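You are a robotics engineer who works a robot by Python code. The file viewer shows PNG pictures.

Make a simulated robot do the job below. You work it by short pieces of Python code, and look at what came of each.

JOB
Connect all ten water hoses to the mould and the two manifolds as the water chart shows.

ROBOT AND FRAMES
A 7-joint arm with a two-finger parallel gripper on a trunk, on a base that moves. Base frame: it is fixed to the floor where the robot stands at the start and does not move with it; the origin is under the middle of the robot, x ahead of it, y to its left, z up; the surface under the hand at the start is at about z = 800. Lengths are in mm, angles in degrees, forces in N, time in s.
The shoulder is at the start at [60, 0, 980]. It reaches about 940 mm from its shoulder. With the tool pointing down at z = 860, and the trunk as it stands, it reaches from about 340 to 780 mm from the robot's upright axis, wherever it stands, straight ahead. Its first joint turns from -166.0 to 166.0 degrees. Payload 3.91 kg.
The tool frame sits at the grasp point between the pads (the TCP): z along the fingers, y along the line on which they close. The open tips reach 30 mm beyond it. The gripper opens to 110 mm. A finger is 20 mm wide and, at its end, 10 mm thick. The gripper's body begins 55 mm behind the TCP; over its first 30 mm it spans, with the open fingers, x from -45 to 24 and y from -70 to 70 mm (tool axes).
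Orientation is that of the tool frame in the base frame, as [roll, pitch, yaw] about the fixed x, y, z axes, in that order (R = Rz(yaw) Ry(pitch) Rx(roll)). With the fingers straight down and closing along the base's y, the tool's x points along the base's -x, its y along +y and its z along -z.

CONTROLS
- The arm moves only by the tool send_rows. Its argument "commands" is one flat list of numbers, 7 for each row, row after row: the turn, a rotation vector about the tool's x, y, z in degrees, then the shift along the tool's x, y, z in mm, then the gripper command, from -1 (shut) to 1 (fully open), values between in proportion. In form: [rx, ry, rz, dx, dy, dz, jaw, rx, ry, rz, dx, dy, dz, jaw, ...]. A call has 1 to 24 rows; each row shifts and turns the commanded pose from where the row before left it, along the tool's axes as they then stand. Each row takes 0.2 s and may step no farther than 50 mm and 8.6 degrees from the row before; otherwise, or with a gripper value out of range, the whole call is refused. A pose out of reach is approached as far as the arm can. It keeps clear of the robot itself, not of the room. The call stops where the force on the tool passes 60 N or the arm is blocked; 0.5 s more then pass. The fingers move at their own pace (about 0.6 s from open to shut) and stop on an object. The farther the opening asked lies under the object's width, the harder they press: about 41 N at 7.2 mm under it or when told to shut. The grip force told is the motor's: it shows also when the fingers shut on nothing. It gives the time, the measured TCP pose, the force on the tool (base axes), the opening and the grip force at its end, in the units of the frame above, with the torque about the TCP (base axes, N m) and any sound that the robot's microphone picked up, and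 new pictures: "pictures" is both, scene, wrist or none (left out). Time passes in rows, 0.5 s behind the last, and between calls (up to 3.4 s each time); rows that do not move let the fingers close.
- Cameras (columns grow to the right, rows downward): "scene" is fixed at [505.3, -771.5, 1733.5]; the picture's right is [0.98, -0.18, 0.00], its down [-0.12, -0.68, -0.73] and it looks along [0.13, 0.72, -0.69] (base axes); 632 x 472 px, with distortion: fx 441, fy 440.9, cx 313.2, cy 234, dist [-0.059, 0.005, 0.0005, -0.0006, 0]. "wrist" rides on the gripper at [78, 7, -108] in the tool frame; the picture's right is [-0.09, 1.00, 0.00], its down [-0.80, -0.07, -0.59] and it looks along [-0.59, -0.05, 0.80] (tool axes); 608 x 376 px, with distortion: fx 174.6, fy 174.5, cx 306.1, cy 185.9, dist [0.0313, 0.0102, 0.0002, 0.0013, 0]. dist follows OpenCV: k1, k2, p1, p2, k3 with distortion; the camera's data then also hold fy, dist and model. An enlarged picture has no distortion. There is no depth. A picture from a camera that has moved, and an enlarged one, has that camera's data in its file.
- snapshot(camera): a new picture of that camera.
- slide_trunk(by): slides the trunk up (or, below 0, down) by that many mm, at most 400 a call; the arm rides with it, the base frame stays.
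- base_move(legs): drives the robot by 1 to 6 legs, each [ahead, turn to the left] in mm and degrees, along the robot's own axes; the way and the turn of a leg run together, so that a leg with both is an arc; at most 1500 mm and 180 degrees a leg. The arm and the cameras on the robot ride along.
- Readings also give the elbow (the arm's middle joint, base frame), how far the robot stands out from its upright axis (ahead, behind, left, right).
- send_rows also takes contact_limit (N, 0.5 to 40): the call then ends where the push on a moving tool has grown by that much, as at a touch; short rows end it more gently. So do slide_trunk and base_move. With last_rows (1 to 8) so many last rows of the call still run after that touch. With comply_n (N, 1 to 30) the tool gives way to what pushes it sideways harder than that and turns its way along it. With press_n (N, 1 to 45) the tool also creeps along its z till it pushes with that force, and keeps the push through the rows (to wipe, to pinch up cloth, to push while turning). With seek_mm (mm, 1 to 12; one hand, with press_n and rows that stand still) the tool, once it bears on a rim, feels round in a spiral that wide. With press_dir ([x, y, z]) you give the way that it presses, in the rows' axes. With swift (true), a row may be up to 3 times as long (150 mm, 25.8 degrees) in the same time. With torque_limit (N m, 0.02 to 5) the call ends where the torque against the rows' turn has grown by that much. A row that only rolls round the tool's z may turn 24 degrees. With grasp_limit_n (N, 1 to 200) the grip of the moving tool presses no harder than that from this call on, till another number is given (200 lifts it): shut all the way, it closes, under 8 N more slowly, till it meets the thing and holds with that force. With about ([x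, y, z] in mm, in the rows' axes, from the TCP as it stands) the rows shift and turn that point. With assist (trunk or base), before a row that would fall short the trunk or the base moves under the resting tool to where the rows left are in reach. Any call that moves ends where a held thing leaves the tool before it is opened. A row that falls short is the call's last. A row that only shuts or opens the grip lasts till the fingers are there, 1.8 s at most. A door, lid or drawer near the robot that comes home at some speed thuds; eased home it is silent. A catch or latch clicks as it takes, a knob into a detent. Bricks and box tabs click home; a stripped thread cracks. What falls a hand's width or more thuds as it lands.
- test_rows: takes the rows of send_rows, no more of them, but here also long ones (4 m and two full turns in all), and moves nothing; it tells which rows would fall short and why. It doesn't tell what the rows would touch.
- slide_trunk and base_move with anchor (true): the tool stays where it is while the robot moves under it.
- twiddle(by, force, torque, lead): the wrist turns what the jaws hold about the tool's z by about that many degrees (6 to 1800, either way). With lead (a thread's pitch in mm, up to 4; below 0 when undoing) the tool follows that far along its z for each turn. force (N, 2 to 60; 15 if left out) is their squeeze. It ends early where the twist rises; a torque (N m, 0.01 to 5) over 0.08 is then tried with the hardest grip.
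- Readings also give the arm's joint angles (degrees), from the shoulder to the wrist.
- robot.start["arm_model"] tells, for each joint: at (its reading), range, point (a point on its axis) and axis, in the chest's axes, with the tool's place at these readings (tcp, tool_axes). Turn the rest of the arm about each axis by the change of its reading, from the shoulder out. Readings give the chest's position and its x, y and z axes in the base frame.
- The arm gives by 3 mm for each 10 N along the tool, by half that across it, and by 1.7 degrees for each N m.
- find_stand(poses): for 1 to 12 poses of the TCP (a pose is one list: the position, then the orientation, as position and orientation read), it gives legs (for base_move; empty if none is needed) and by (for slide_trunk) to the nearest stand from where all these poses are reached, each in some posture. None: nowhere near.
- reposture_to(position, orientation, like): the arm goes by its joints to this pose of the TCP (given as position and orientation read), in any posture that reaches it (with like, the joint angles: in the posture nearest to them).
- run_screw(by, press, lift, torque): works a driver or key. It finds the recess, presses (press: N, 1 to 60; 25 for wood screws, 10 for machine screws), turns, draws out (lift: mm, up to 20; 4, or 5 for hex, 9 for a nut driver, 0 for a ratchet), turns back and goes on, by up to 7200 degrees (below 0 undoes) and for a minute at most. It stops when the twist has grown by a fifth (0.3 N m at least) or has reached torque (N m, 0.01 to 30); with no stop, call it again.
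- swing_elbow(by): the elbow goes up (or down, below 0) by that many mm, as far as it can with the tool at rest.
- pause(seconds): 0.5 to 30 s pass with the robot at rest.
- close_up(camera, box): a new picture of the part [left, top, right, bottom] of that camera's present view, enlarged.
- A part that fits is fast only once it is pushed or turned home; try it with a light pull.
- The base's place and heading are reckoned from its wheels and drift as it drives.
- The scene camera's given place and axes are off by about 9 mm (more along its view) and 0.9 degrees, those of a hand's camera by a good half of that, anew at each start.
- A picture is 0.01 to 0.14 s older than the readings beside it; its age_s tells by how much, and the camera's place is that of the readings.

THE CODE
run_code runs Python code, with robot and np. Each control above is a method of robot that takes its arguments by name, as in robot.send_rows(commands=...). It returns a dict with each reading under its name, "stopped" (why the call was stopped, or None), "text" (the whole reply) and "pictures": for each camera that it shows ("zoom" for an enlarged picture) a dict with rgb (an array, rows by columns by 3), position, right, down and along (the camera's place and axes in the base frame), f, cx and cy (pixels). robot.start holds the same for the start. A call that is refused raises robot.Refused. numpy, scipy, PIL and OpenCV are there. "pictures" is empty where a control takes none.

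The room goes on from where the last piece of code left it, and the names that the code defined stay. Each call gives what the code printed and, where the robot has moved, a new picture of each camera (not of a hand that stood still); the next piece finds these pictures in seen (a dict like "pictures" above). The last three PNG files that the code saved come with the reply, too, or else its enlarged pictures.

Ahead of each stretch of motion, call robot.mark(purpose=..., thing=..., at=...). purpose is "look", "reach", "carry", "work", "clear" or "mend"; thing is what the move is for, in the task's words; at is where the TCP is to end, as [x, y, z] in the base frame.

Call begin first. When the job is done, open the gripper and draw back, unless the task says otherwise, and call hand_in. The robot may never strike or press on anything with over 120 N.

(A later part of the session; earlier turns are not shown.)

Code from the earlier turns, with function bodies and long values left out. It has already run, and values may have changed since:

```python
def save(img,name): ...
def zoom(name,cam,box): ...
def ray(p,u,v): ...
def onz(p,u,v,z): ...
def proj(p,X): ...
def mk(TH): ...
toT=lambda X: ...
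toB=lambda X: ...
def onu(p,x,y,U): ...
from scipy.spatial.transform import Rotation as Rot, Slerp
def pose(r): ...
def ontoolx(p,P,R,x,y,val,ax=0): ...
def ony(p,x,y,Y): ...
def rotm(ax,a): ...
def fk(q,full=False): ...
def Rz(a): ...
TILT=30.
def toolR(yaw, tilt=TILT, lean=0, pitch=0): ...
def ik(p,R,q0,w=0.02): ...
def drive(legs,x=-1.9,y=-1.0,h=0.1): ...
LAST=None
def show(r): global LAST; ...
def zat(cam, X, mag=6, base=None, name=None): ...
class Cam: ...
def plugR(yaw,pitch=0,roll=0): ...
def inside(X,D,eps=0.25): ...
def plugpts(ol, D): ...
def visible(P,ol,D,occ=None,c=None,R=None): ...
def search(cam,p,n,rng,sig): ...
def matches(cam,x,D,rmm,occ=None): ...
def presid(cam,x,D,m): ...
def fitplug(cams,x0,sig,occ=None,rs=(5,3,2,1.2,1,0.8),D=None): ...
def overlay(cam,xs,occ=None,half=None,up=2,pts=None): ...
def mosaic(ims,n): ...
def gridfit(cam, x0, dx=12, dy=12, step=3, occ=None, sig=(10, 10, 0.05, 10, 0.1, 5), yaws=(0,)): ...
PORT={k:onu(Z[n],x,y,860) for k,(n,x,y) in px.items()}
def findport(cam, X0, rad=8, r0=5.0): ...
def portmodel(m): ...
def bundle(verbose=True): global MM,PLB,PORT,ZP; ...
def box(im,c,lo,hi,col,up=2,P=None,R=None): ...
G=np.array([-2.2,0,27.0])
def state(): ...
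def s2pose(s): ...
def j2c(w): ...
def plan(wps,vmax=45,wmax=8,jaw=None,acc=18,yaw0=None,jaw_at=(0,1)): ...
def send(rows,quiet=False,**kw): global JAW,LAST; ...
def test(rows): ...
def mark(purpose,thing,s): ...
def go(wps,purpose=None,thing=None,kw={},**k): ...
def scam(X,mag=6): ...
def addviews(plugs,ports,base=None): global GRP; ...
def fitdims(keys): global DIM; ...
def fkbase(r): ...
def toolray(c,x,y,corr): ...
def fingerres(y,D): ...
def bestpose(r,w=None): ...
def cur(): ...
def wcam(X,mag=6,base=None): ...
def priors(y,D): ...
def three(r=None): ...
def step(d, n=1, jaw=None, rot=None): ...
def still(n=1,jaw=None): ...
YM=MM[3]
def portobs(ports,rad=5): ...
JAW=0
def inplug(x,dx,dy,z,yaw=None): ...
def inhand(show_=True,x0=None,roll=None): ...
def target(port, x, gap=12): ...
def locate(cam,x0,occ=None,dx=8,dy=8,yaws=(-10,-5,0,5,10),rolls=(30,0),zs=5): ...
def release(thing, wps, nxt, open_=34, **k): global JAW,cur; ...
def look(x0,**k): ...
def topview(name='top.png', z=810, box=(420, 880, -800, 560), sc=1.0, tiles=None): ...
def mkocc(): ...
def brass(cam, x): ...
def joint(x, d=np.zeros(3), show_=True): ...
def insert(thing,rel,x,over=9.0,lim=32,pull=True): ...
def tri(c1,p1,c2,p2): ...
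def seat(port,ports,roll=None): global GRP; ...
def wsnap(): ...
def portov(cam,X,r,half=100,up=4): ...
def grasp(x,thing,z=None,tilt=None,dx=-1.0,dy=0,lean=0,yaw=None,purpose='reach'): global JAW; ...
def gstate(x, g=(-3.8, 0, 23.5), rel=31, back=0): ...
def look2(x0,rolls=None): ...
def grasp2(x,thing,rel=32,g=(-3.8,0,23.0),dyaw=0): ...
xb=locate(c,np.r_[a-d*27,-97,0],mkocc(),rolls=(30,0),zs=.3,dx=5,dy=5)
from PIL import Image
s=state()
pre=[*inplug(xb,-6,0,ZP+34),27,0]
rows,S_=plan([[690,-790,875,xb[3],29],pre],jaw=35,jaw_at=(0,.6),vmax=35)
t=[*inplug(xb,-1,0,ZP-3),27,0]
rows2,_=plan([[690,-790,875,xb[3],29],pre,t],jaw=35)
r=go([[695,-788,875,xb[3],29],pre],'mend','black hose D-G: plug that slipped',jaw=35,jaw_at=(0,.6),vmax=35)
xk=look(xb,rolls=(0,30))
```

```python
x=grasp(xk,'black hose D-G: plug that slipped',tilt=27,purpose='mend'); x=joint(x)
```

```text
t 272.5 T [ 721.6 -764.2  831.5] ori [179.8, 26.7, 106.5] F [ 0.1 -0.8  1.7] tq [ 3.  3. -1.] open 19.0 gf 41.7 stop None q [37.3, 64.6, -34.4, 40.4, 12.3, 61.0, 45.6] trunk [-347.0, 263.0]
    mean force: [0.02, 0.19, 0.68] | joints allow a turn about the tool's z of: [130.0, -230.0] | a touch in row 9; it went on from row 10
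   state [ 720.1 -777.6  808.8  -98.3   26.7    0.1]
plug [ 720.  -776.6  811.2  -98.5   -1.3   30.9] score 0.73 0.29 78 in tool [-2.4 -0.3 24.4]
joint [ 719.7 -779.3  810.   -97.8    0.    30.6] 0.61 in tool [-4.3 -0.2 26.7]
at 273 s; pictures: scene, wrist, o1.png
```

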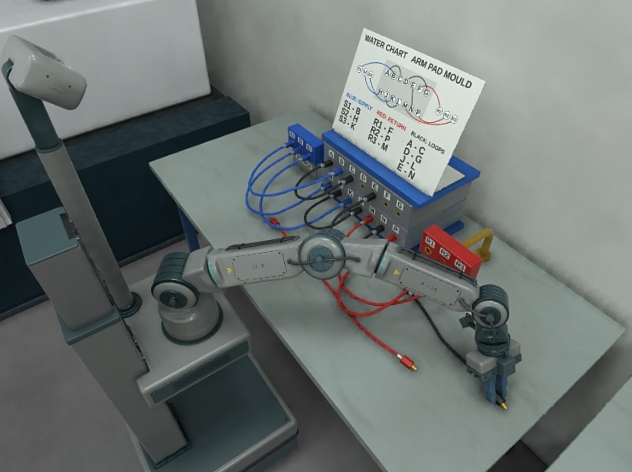

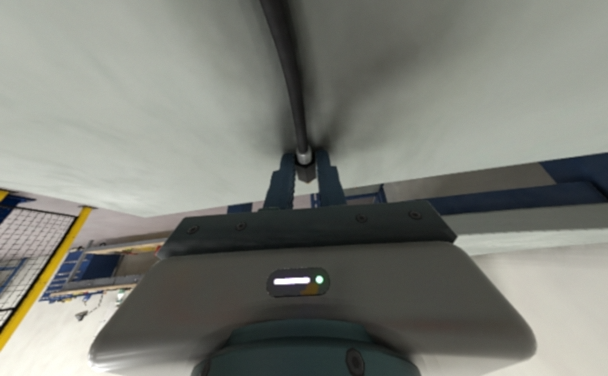

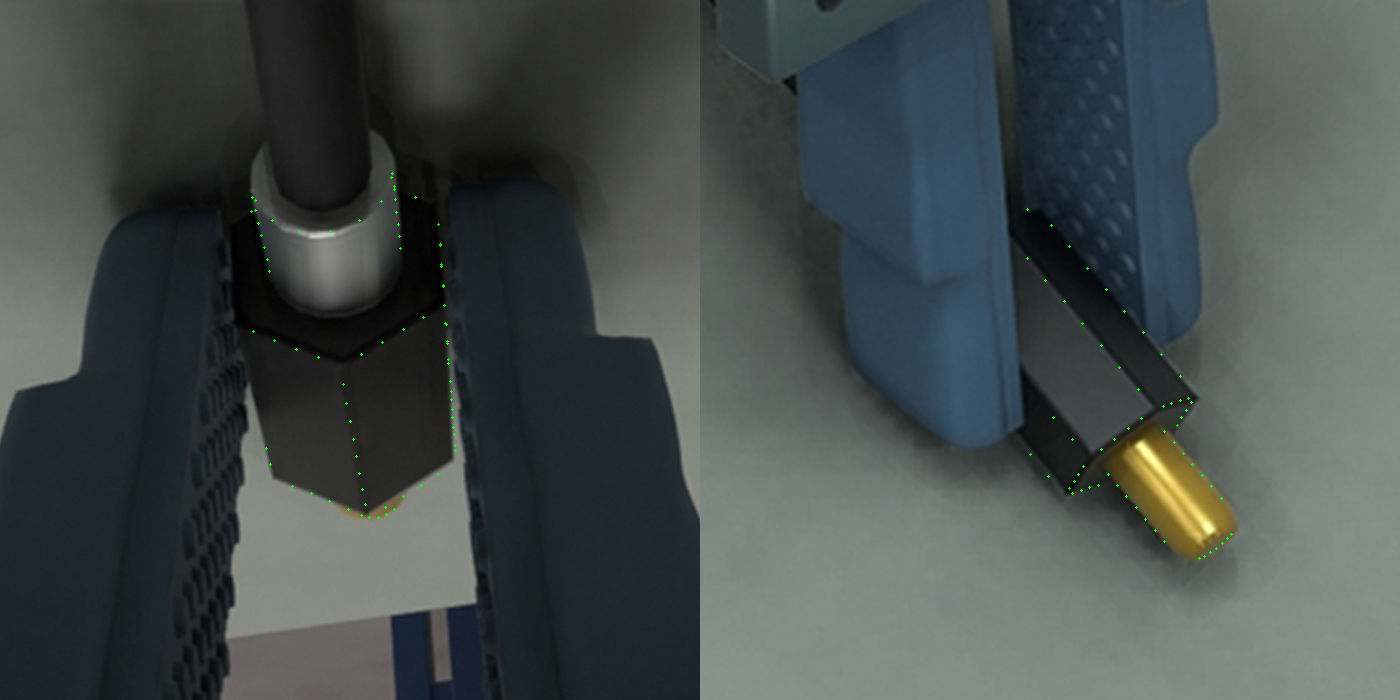

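```python
tD=target('D',x); print(np.round(tD,1))
wps=[[703,-788,848,-98,27],[632,-808,945,-95,28],[585,-775,1070,-88,30],[580,-660,1172,-68,28],[630,-430,1188,-20,27],[690,-153,1170,28,27]]
rows,S_=plan(wps,vmax=36,wmax=6,acc=8); print(len(rows)); 
test(rows)
# long rows for the rest
def testw(wps):
    P,R=cur(); rows=[]
    for w in wps:
        s=np.array(list(w)+[TILT,0][len(w)-4:],float); P2,R2=s2pose(s)
        rows.append([*np.degrees(Rot.from_matrix(R.T@R2).as_rotvec()),*(R.T@(P2-P)),j2c(JAW)]); P,R=P2,R2
    return test(rows)
testw(wps+[[718,-153,1085,26,27],[765,-151,1005,14,27],tD]);
```

```text
[ 793.3 -151.8  941.2    0.6   26.6    0. ]
33
test 33 every row is in reach
test 9 every row is in reach
at 273 s; pictures: scene, wrist
```

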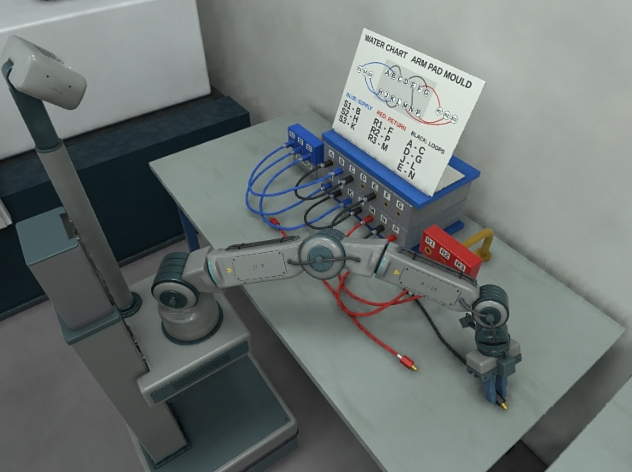

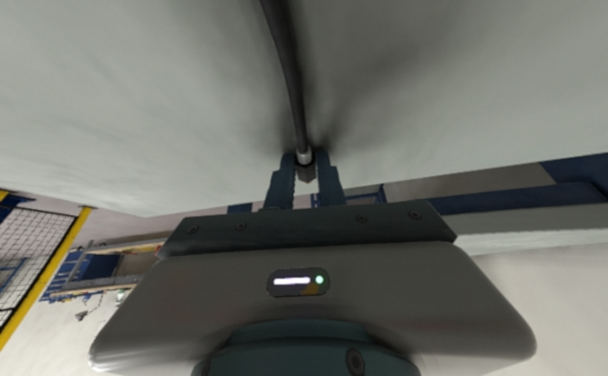

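```python
wps=[[703,-788,848,-98,27],[632,-808,945,-95,28],[585,-775,1070,-88,30],[580,-665,1172,-68,28]]
r=go(wps,'carry','black hose D-G',vmax=34,wmax=6,acc=8)
r=robot.snapshot(camera='scene'); Image.fromarray(r['pictures']['scene']['rgb']).resize((1264,944)).save('s.png')
```

```text
17 rows
t 276.4 T [ 573.5 -653.3 1193.9] ori [-179.7, 28.0, 137.0] F [ 0.3  0.3 -1.2] tq [-5. -1.  1.] open 19.0 gf 41.5 stop None q [40.2, 22.0, -28.0, 54.1, 8.1, 78.1, 4.5] trunk [-347.0, 263.0]
    joints allow a turn about the tool's z of: [180.0, -180.0]
   state [ 579.2 -665.7 1171.3  -68.    28.    -0.3]
at 277 s; pictures: scene, wrist, s.png
```

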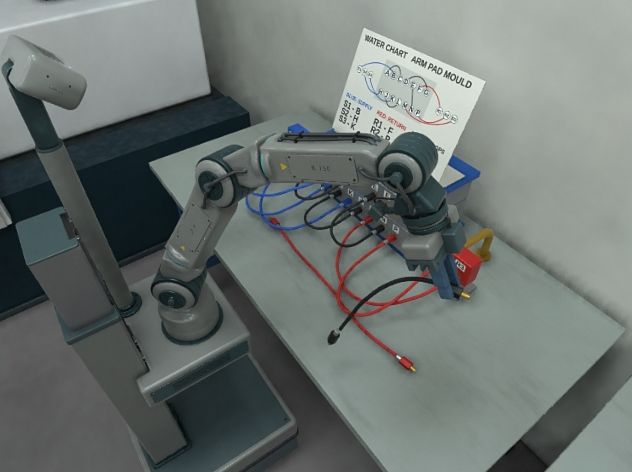

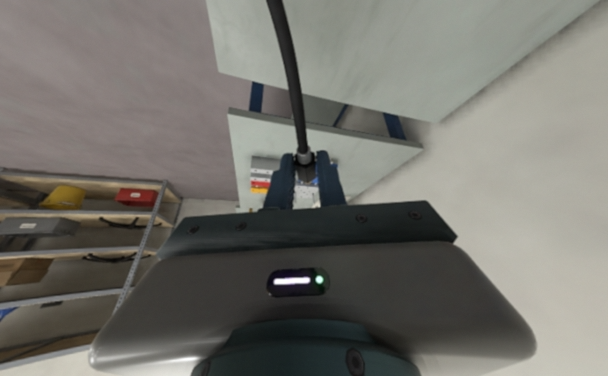

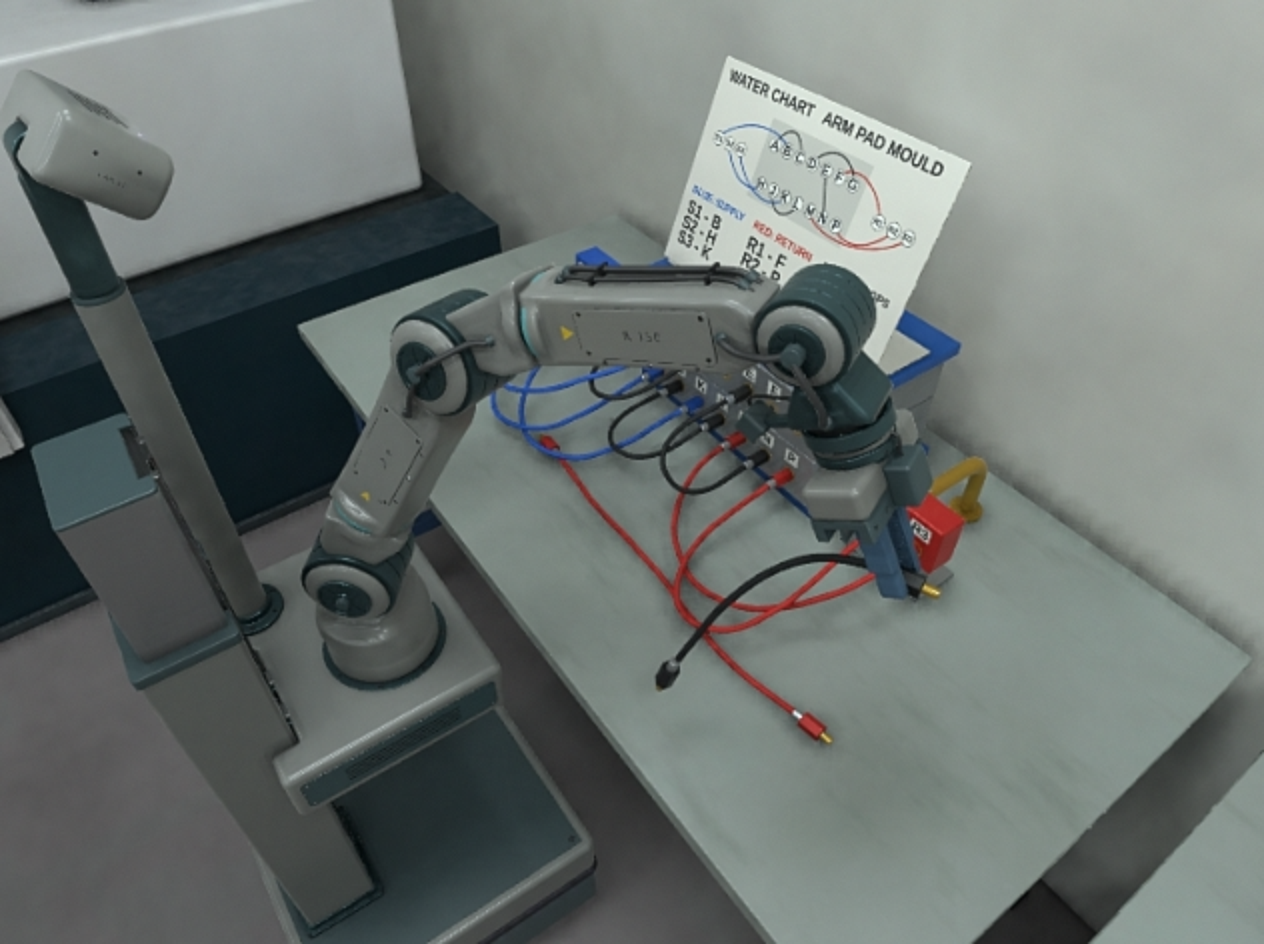

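```python
x=joint(inhand(False,roll=30)); tD=target('D',x); print(np.round(tD,1))
mark('carry','black hose D-G to port D',tD)
r=go([[630,-430,1188,-20,27],[682,-200,1178,22,27],[695,-153,1160,28,27]],vmax=45,wmax=7,acc=10)
if not r['stopped']:
    r=go([[718,-153,1085,26,27],[765,-151,1005,14,27],[786,tD[1],tD[2]+10,3,tD[4]],tD],vmax=32,wmax=6,acc=8)
if not r['stopped']:
    rel,x,new=seat('D',['F','G'],roll=30)
```

```text
plug [ 579.3 -666.7 1172.7  -68.1   -0.    30.4] score 0.71 0.45 79 in tool [-3.7 -0.3 26.3]
joint [ 579.9 -668.3 1171.8  -67.7    1.3   30.6] 0.67 in tool [-4.8 -0.3 27.8]
[ 792.5 -151.7  942.     0.7   26.7    0. ]
18 rows
t 284.5 T [ 683.6 -160.5 1182.7] ori [-180.0, 27.3, -127.1] F [ 0.5 -0.6 -0.7] tq [ 8. -7.  0.] open 19.0 gf 41.0 stop None q [9.3, -6.3, -0.1, 89.3, 16.7, 75.4, -38.5] trunk [-347.0, 263.0]
    joints allow a turn about the tool's z of: [210.0, -130.0]
   state [ 695.6 -152.9 1159.9   28.1   27.3   -0. ]
11 rows
t 287.6 T [ 776.8 -151.9  964.1] ori [-179.8, 26.5, -154.4] F [-1.3 -0.7 -0.3] tq [ 1. -2.  0.] open 19.0 gf 41.5 stop None q [2.8, 8.1, 2.5, 109.0, -0.1, 36.5, -1.1] trunk [-347.0, 263.0]
    joints allow a turn about the tool's z of: [180.0, -180.0]
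   state [ 790.8 -151.3  941.1    0.7   26.5   -0.2]
D [ 0.   0.4 -0.7] 4.89 0.05 ; F [ 0.   0.3 -0.9] 4.88 0.04 ; G [ 0.   0.3 -0.9] 4.84 0.05 ; 
fit [-0.07, 0.25, -0.43, 0.09, 0.06, 0.01] res [-0.  -0.1  0.   0.2 -0.1  0. ]
plug [ 791.1 -151.6  942.7    0.8   -0.2   30.1] score 0.69 0.45 79 in tool [-3.2 -0.2 25.7]
cam shift [-0.2  0.4 -0.6] port-tip (along, left, up) [15.9, 0.04, -0.84] yaw -0.2 pitch -0.2
joint [ 792.1 -151.6  942.3    0.9    1.8   30.2] 0.39 in tool [-4.  -0.2 26.5]
cam shift [-0.2  0.4 -0.6] port-tip (along, left, up) [14.84, -0.01, -1.44] yaw -0.0 pitch 1.8
at 288 s; pictures: scene, wrist, o2.png, o1.png
```

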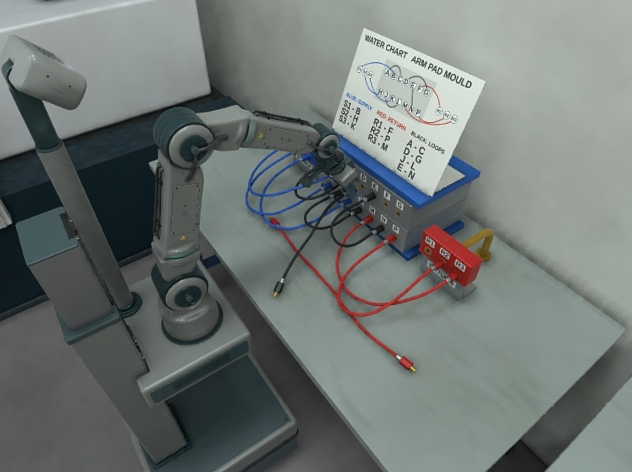

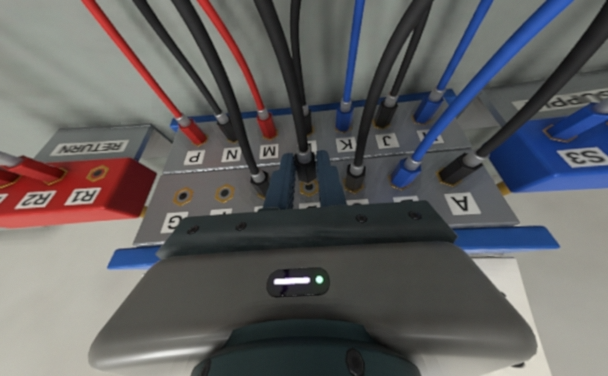

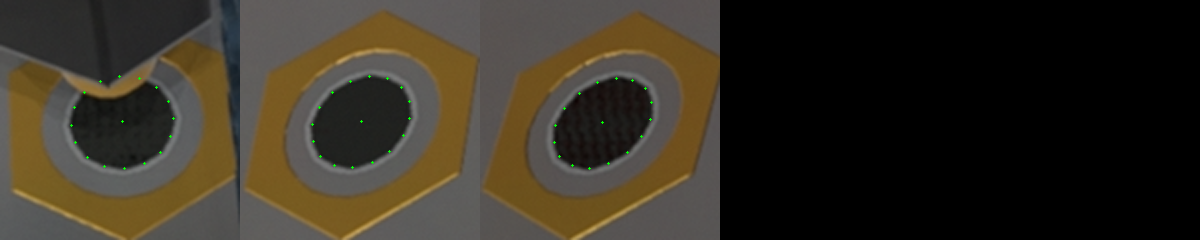

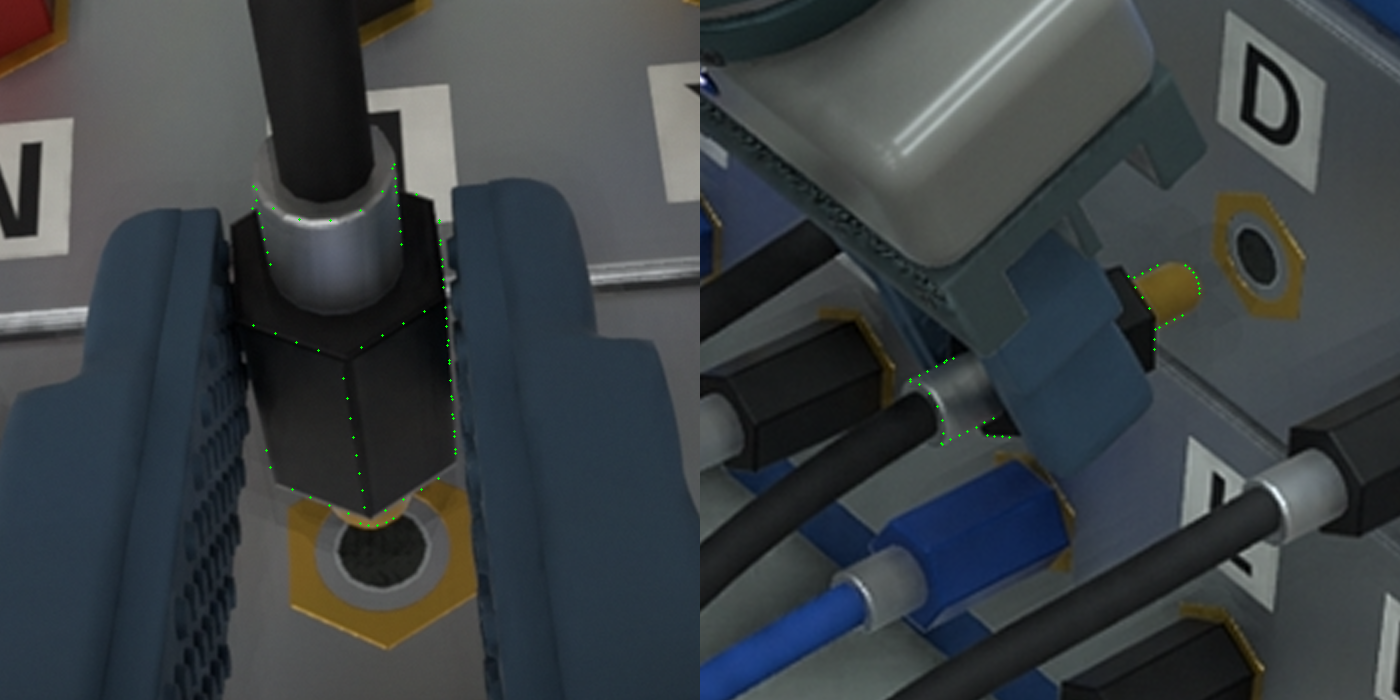

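```python
x[4]=1.0; rel=np.array([15.0,0.0,-1.1])
ok=insert('black hose D-G: plug into port D',rel,x)
xf0=np.array([510,-235,814,-153,-22,30.])
cs=scam(xf0[:3]); save(overlay(cs,[xf0],mkocc(),half=350,up=2),'o2.png')
```

```text
t 289.7 T [ 806.1 -152.   964. ] ori [-179.7, 24.9, -154.5] F [-26.   -2.4  -1.9] tq [-8. 63.  0.] open 19.0 gf 40.9 stop None q [2.4, 13.3, 2.4, 101.9, -0.7, 39.9, -0.4] trunk [-347.0, 263.0]
    joints allow a turn about the tool's z of: [220.0, -220.0] | heard: snap
   state [ 819.9 -151.7  940.5    0.6   25.    -0.3]
advance 29.1 of 29.0 snap True
t 290.7 T [ 805.3 -151.1  962.7] ori [-179.7, 27.0, -154.7] F [ 8.3 -2.7 -3.7] tq [ -4.  -9. -11.] open 19.0 gf 40.8 stop None q [2.4, 11.8, 2.3, 104.4, -0.6, 36.9, -0.2] trunk [-347.0, 263.0]
    mean force: [8.83, 0.96, -2.31] | joints allow a turn about the tool's z of: [220.0, -220.0]
   state [ 819.5 -151.7  940.6    0.4   27.    -0.3]
pull: moved -0.4 force 8.4
at 291 s; pictures: scene, wrist, o2.png
```

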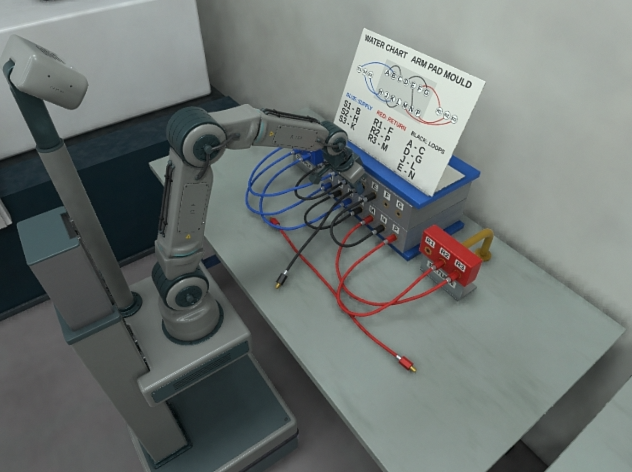

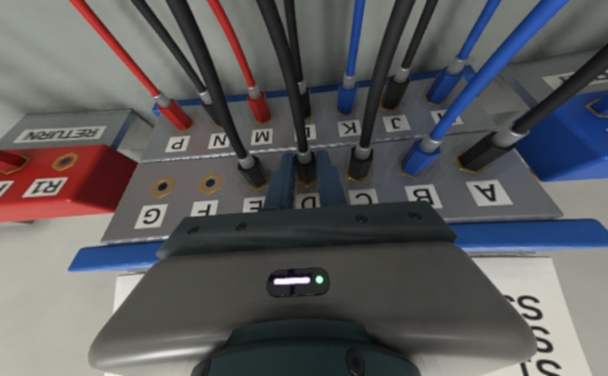

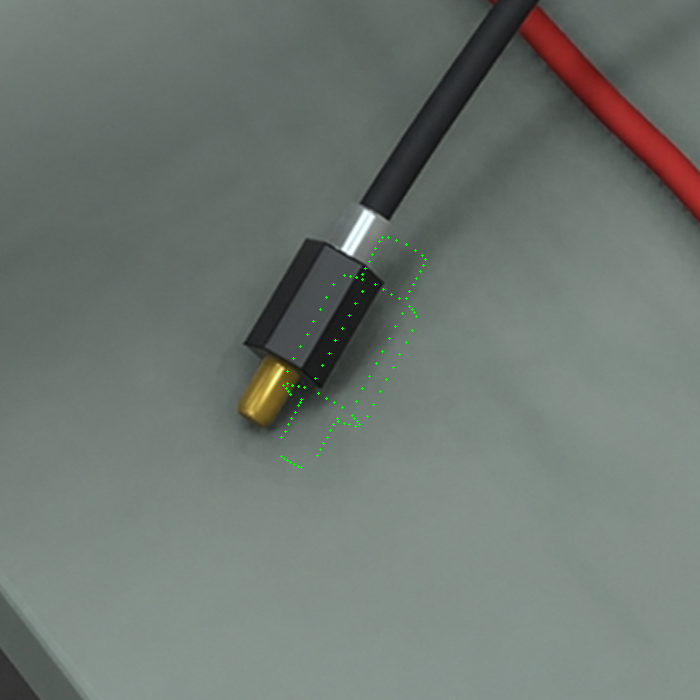

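```python
occ=mkocc()
xf=locate(cs,np.array([512,-220,815,-156,-22,30.]),occ,rolls=(0,15,30,45),dx=12,dy=12); print(xf)
save(overlay(cs,[xf],occ,half=350,up=2),'o2.png')
a=plugR(*xf[3:6])[:,0]; print('tip',xf[:3]+28*a, 'front',xf[:3]+14*a)
print(gstate(xf), gstate(xf,back=40))
topview()
```

```text
located [ 509.7 -219.6  812.2 -156.3  -23.5   42.8] score 0.65
[ 509.7 -219.6  812.2 -156.3  -23.5   42.8]
tip [ 486.2 -229.9  801. ] front [ 498.  -224.8  806.6]
[np.float64(510.780959830571), np.float64(-219.17249258925142), np.float64(808.4835978844492), np.float64(-156.33288544870192), np.float64(7.528588811836272), 0] [np.float64(515.581004717157), np.float64(-217.0687052795115), np.float64(848.13878226231), np.float64(-156.33288544870192), np.float64(7.528588811836272), 0]
at 291 s; pictures: o2.png, top.png
```

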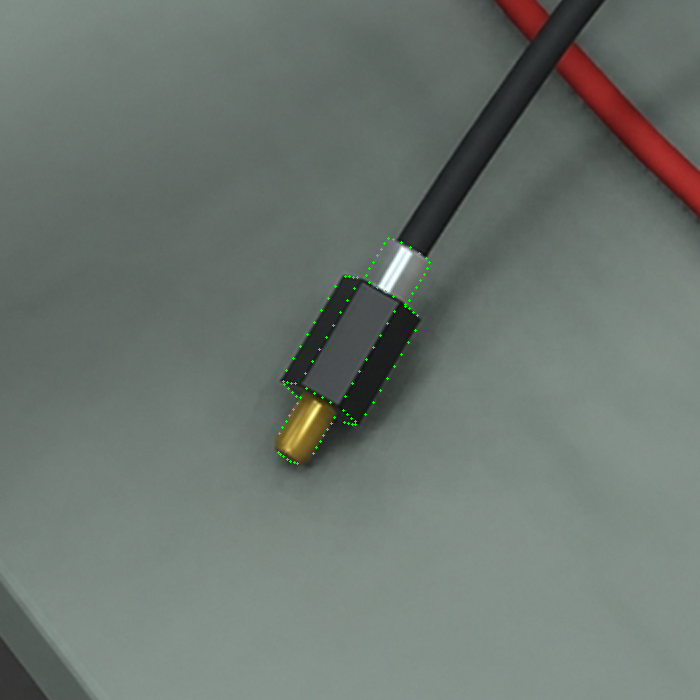

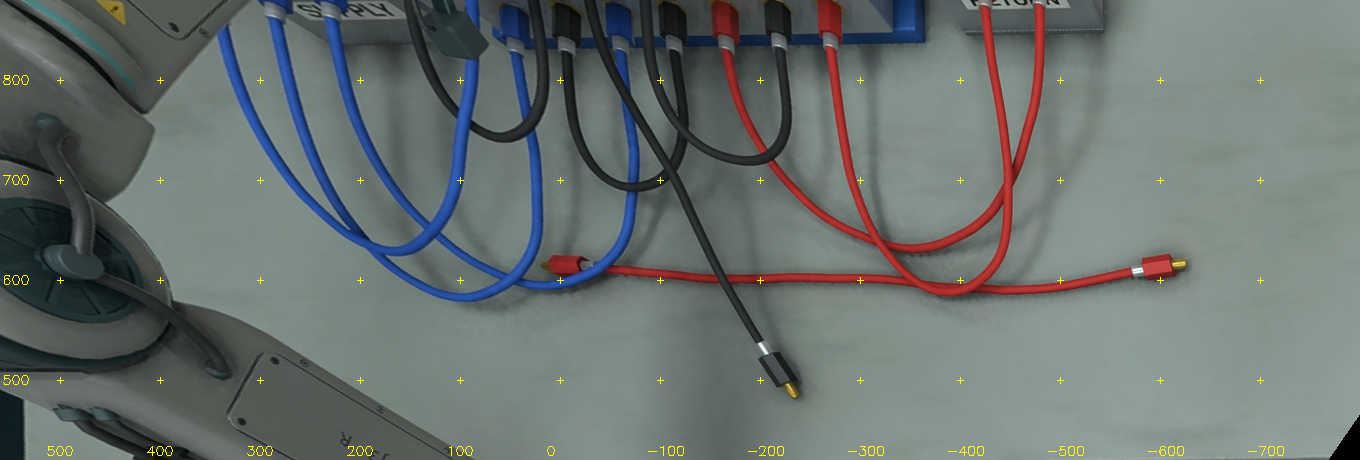

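```python
xf=xf+np.r_[0,-1.5,3,0,0,0]
pre=gstate(xf,back=40)
wps=[[735,-175,1020,-32,22],[615,-212,990,-105,14],[532,-220,895,-150,8],pre]
s=state()
testw([[*(s[:3]+[-16,0,40]),*s[3:]]]+wps+[gstate(xf),[525,-240,850,-148,12],[595,-320,930,-98,22],[690,-330,975,-48,30],[760,-310,954,-8,31],[792,-301,942,1,31]]);
rows,S_=plan([[*(s[:3]+[-16,0,40]),*s[3:]]]+wps,jaw=34); print(len(rows)); test(rows);
```

```text
test 11 every row is in reach
23
test 23 every row is in reach
at 291 s; pictures: scene, wrist
```

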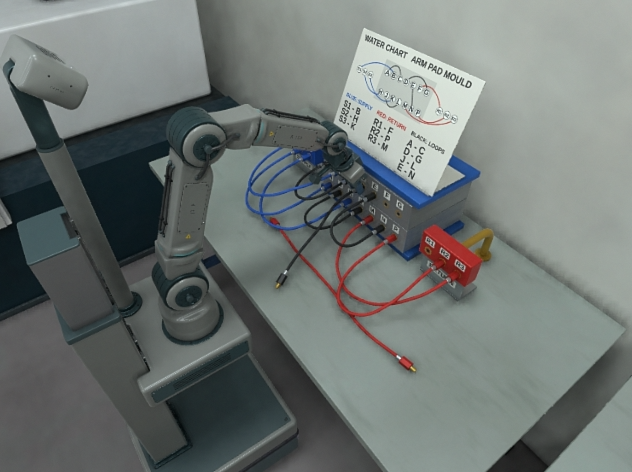

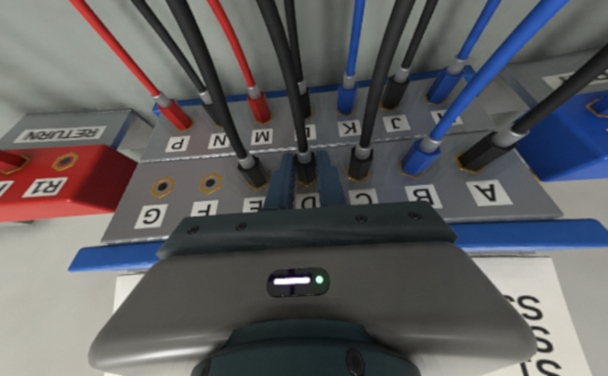

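```python
r=release('black hose D-G at port D',wps,'black hose D-G: free plug')
xf=look2(xf,rolls=(30,45,15)); print(xf)
```

```text
23 rows
t 296.6 T [ 520.  -217.9  879.4] ori [179.5, 7.7, 48.7] F [ 0.2 -0.7  0.3] tq [ 0. -1.  0.] open 33.9 gf 0.0 stop None q [7.4, -6.4, -3.8, 137.5, -6.2, 55.1, 149.0] trunk [-347.0, 263.0]
    joints allow a turn about the tool's z of: [20.0, -360.0]
   state [ 514.5 -219.7  853.  -156.1    7.6    0.4]
located [ 508.8 -221.7  814.1 -156.7  -24.2   40.5] score 0.78
both [ 509.  -221.6  814.6 -156.8  -24.3   40.4] 0.48
[ 509.  -221.6  814.6 -156.8  -24.3   40.4]
at 297 s; pictures: scene, wrist, o2.png
```

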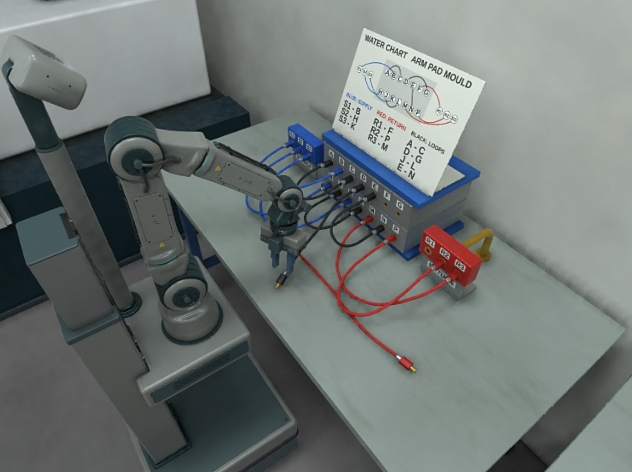

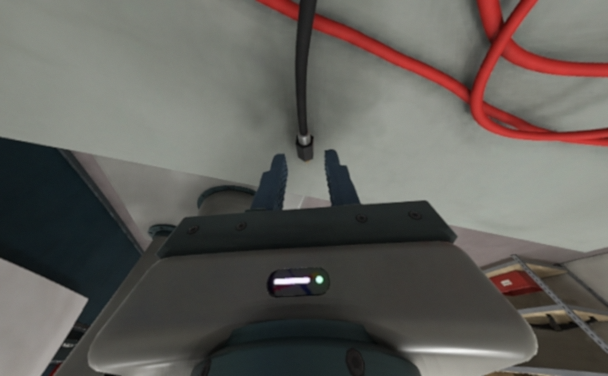

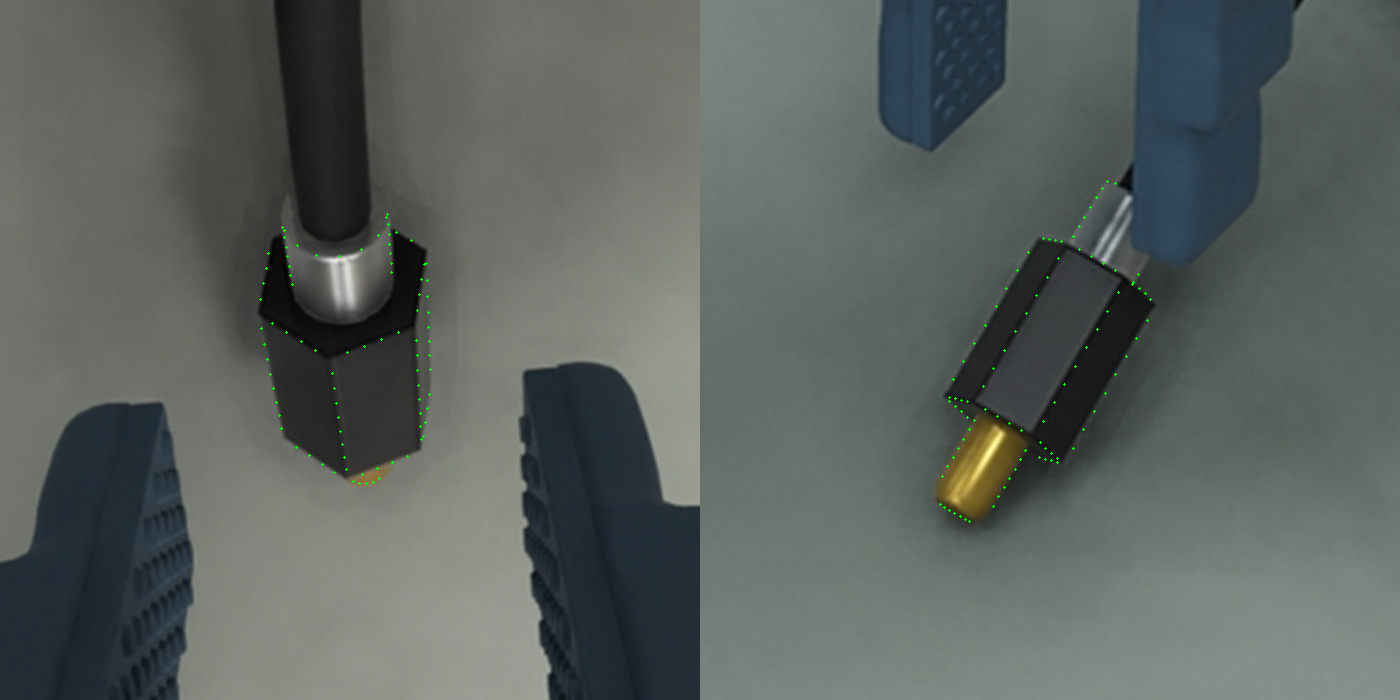

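```python
x=grasp2(xf,'black hose D-G: free plug',rel=30); tG=target('G',x); print(np.round(tG,1))
wps=[[522,-238,848,-148,11],[595,-318,930,-98,21],[690,-335,975,-48,28],[762,tG[1]-9,tG[2]+12,-10,tG[4]],tG]
rows,S_=plan(wps,vmax=40,wmax=7.5,acc=12); print(len(rows)); test(rows);
```

```text
t 298.7 T [ 515.5 -219.1  835.1] ori [-179.9, 5.8, 48.1] F [0.1 0.5 0.4] tq [ 0.  0. -2.] open 18.5 gf 41.5 stop None q [8.2, -2.1, -4.9, 142.4, -4.9, 44.6, 147.3] trunk [-347.0, 263.0]
    mean force: [0.01, -0.19, -0.11] | joints allow a turn about the tool's z of: [20.0, -320.0]
   state [ 511.3 -220.8  808.7 -156.7    5.8   -0.2]
plug [ 510.4 -220.8  816.8 -156.6  -24.3   42. ] score 0.69 0.43 66 in tool [-3.8 -0.4 19. ]
joint [ 509.1 -221.4  815.1 -156.3  -24.    42. ] 0.63 in tool [-5.1 -0.3 20.9]
[ 798.1 -301.6  935.7    0.6   29.9    0. ]
24
test 24 every row is in reach
at 299 s; pictures: scene, wrist, o1.png
```

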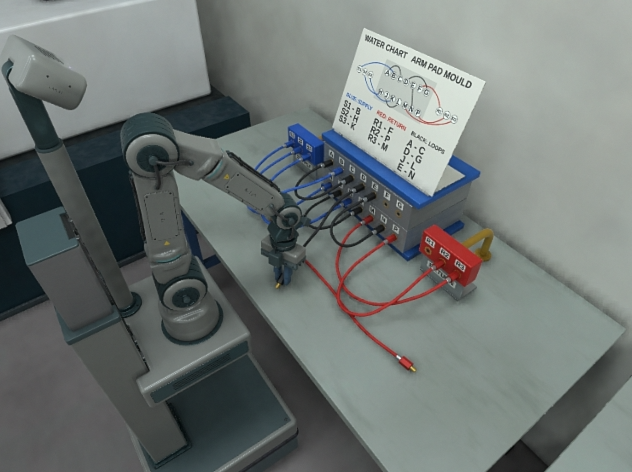

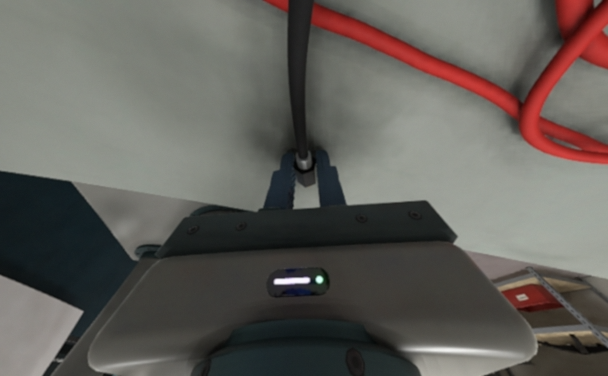

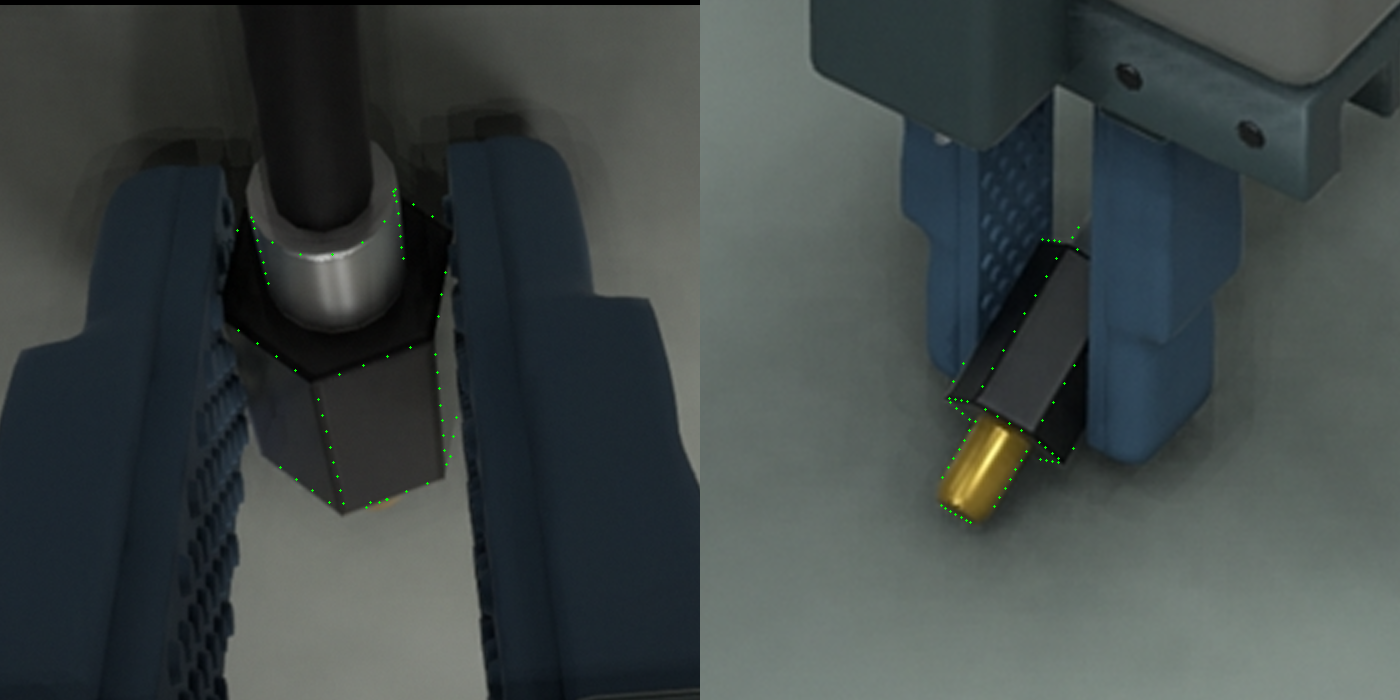

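```python
r=go(wps,'carry','black hose D-G to port G',vmax=40,wmax=7.5,acc=12)
if not r['stopped']:
    rel,x,new=seat('G',['F','R1'],roll=42)
```

```text
24 rows
t 304.0 T [ 781.7 -301.4  958.9] ori [-180.0, 30.0, -154.8] F [-0.3  0.1 -0.9] tq [ 0. -1.  1.] open 18.4 gf 40.9 stop None q [16.1, 11.8, -5.1, 106.2, 20.0, 35.3, -34.7] trunk [-347.0, 263.0]
    joints allow a turn about the tool's z of: [220.0, -200.0]
   state [ 797.5 -301.9  936.7    0.3   30.    -0. ]
G [0.  0.3 0.1] 4.92 0.08 ; F [0.  0.2 0.1] 4.91 0.05 ; R1 [0.  0.4 0.3] 4.84 0.05 ; 
fit [0.1, 0.18, 0.01, -0.02, -0.01, 0.03] res [-0.2  0.1  0.1 -0.   0.  -0.1]
plug [ 787.  -302.4  945.5   -1.2   -6.    43.1] score 0.42 0.75 59 in tool [ 2.5 -0.5 14.1]
cam shift [0.1 0.3 0.1] port-tip (along, left, up) [22.88, 1.58, -0.14] yaw -2.2 pitch -6.0
tip hidden from scene 0.0
cam shift [0.1 0.3 0.1] port-tip (along, left, up) [22.88, 1.58, -0.14] yaw -2.2 pitch -6.0
at 304 s; pictures: scene, wrist, o2.png, o1.png
```

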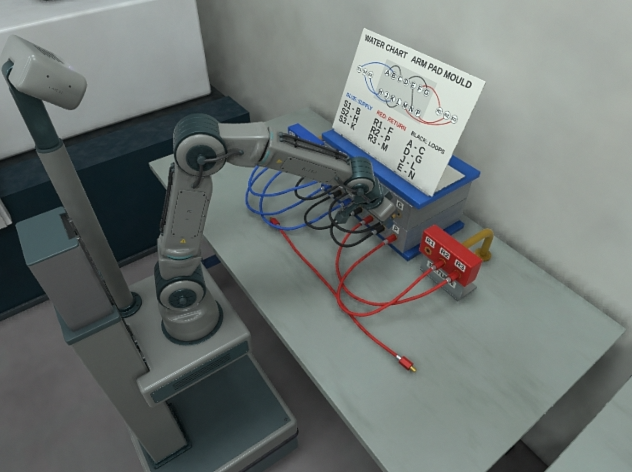

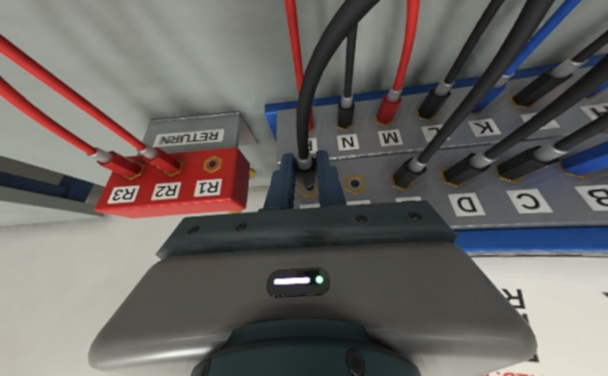

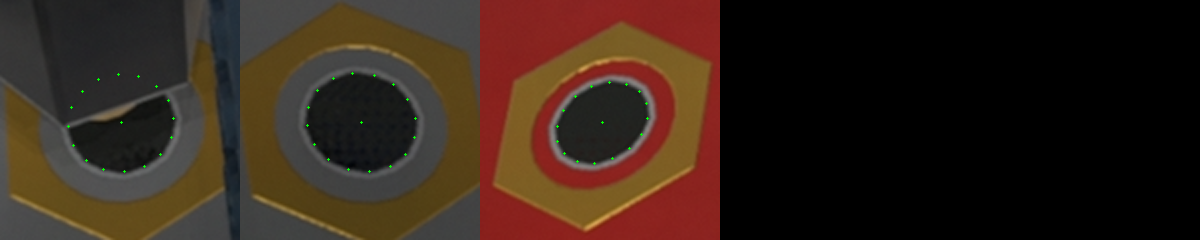

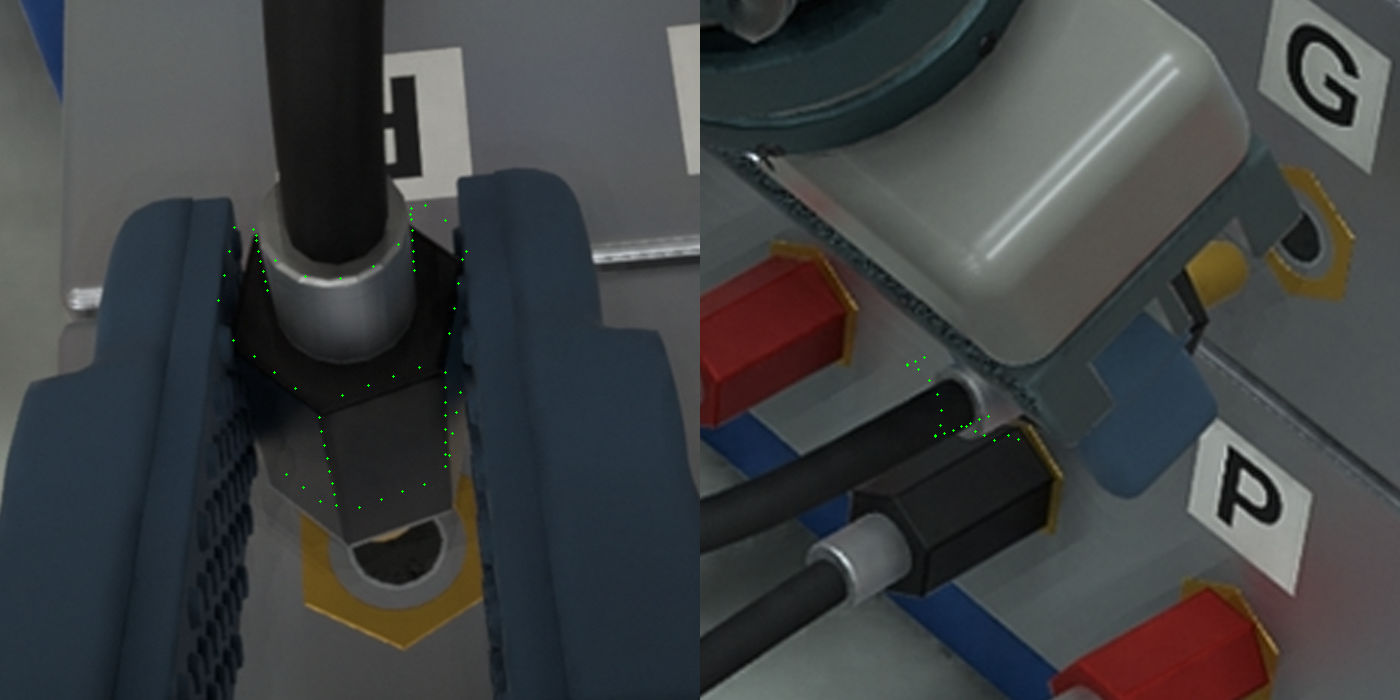

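```python
P,R=cur(); occ=mkocc()
x0=np.r_[P+R@[-4.5,-0.3,20.3],0.6,0,42]
c=wcam(x0[:3],5); x1,e,n=fitplug([c],x0,(10,10,10,5,5,10),occ,rs=(2,1.2,1,.8,.6)); print(x1,e,n,R.T@(x1[:3]-P))
d=np.array([0.1,0.3,0.1]); cs=scam(x1[:3]+[0,0,10]); cs.o=cs.o+d
x2,e,n=fitplug([c,cs,cs],x1,(10,10,10,3,3,5),occ,rs=(3,2,1.2,1,.8,.6)); print(x2,e,n,R.T@(x2[:3]-P))
save(mosaic([overlay(c,[x2],occ,half=350),overlay(cs,[x2],None,half=350,up=3)],2),'o1.png')
for xx in (x1,x2):
    a=plugR(*xx[3:6])[:,0]; tip=xx[:3]+a*28; rel=Rz(YM).T@(PORT['G']+d-tip); print(rel)
```

```text
[ 794.  -302.1  945.2    0.4    0.2   45.6] 0.38206625428116625 67 [-3.3 -0.1 17.9]
[ 794.9 -302.1  944.6    0.6    0.6   45.8] 0.6986923670777658 80 [-3.9 -0.2 18.8]
[15.8  0.6 -2.7]
[14.8  0.5 -2.4]
at 304 s; pictures: o1.png
```

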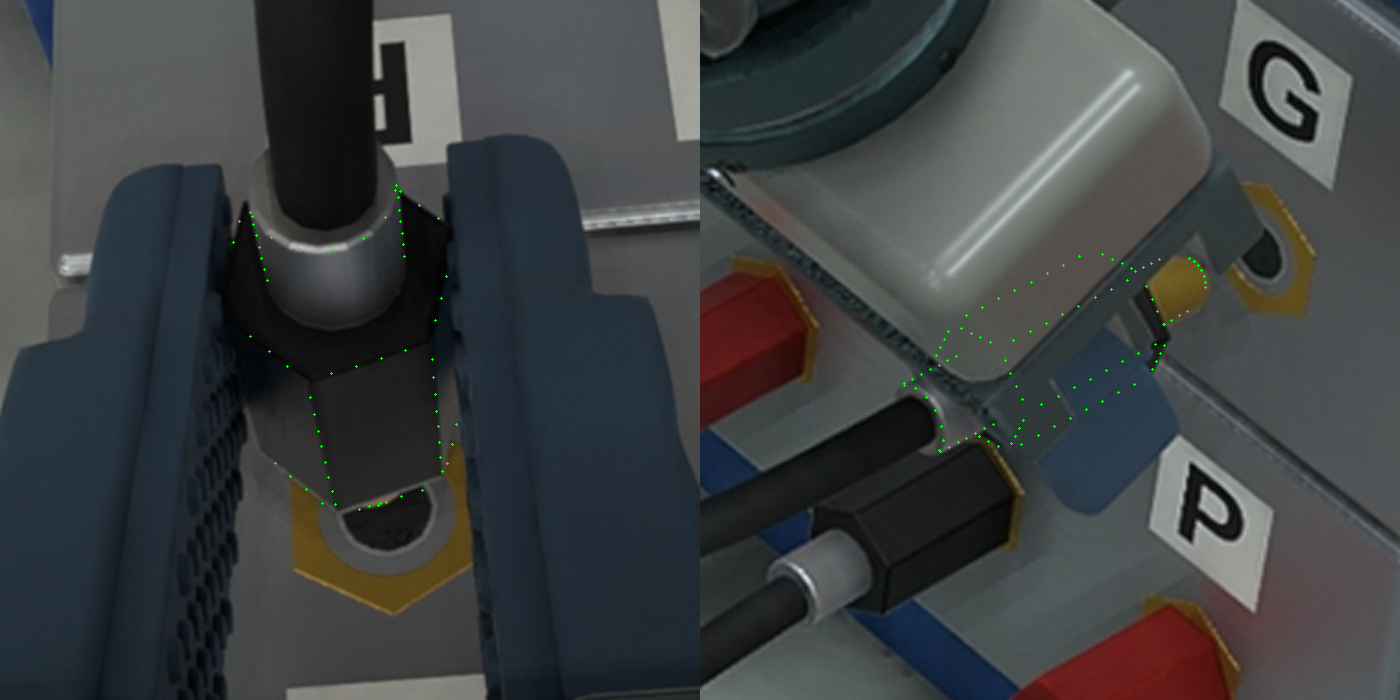

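```python
x=x2; rel=np.array([14.4,0.5,-2.0])
ok=insert('black hose D-G: plug into port G',rel,x)
topview()
```

```text
t 306.3 T [ 803.1 -302.6  954.1] ori [179.7, 29.4, -155.0] F [-4.9 -0.7 -1.3] tq [-2.  5. -2.] open 16.7 gf 40.5 stop stopped in row 9: the force on the tool changed by as much as was asked; the commanded pose now lies on the row's line, as far along as the tool got q [15.5, 15.1, -5.0, 102.2, 19.4, 36.6, -33.1] trunk [-347.0, 263.0]
    joints allow a turn about the tool's z of: [240.0, -200.0] | stopped in row 9: the force on the tool changed by as much as was asked; the commanded pose now lies on the row's line, as far along as the tool got
   state [ 818.1 -302.2  932.3    0.4   29.3    0.3]
advance 20.6 of 28.4 snap False
at 306 s; pictures: scene, wrist, top.png
```

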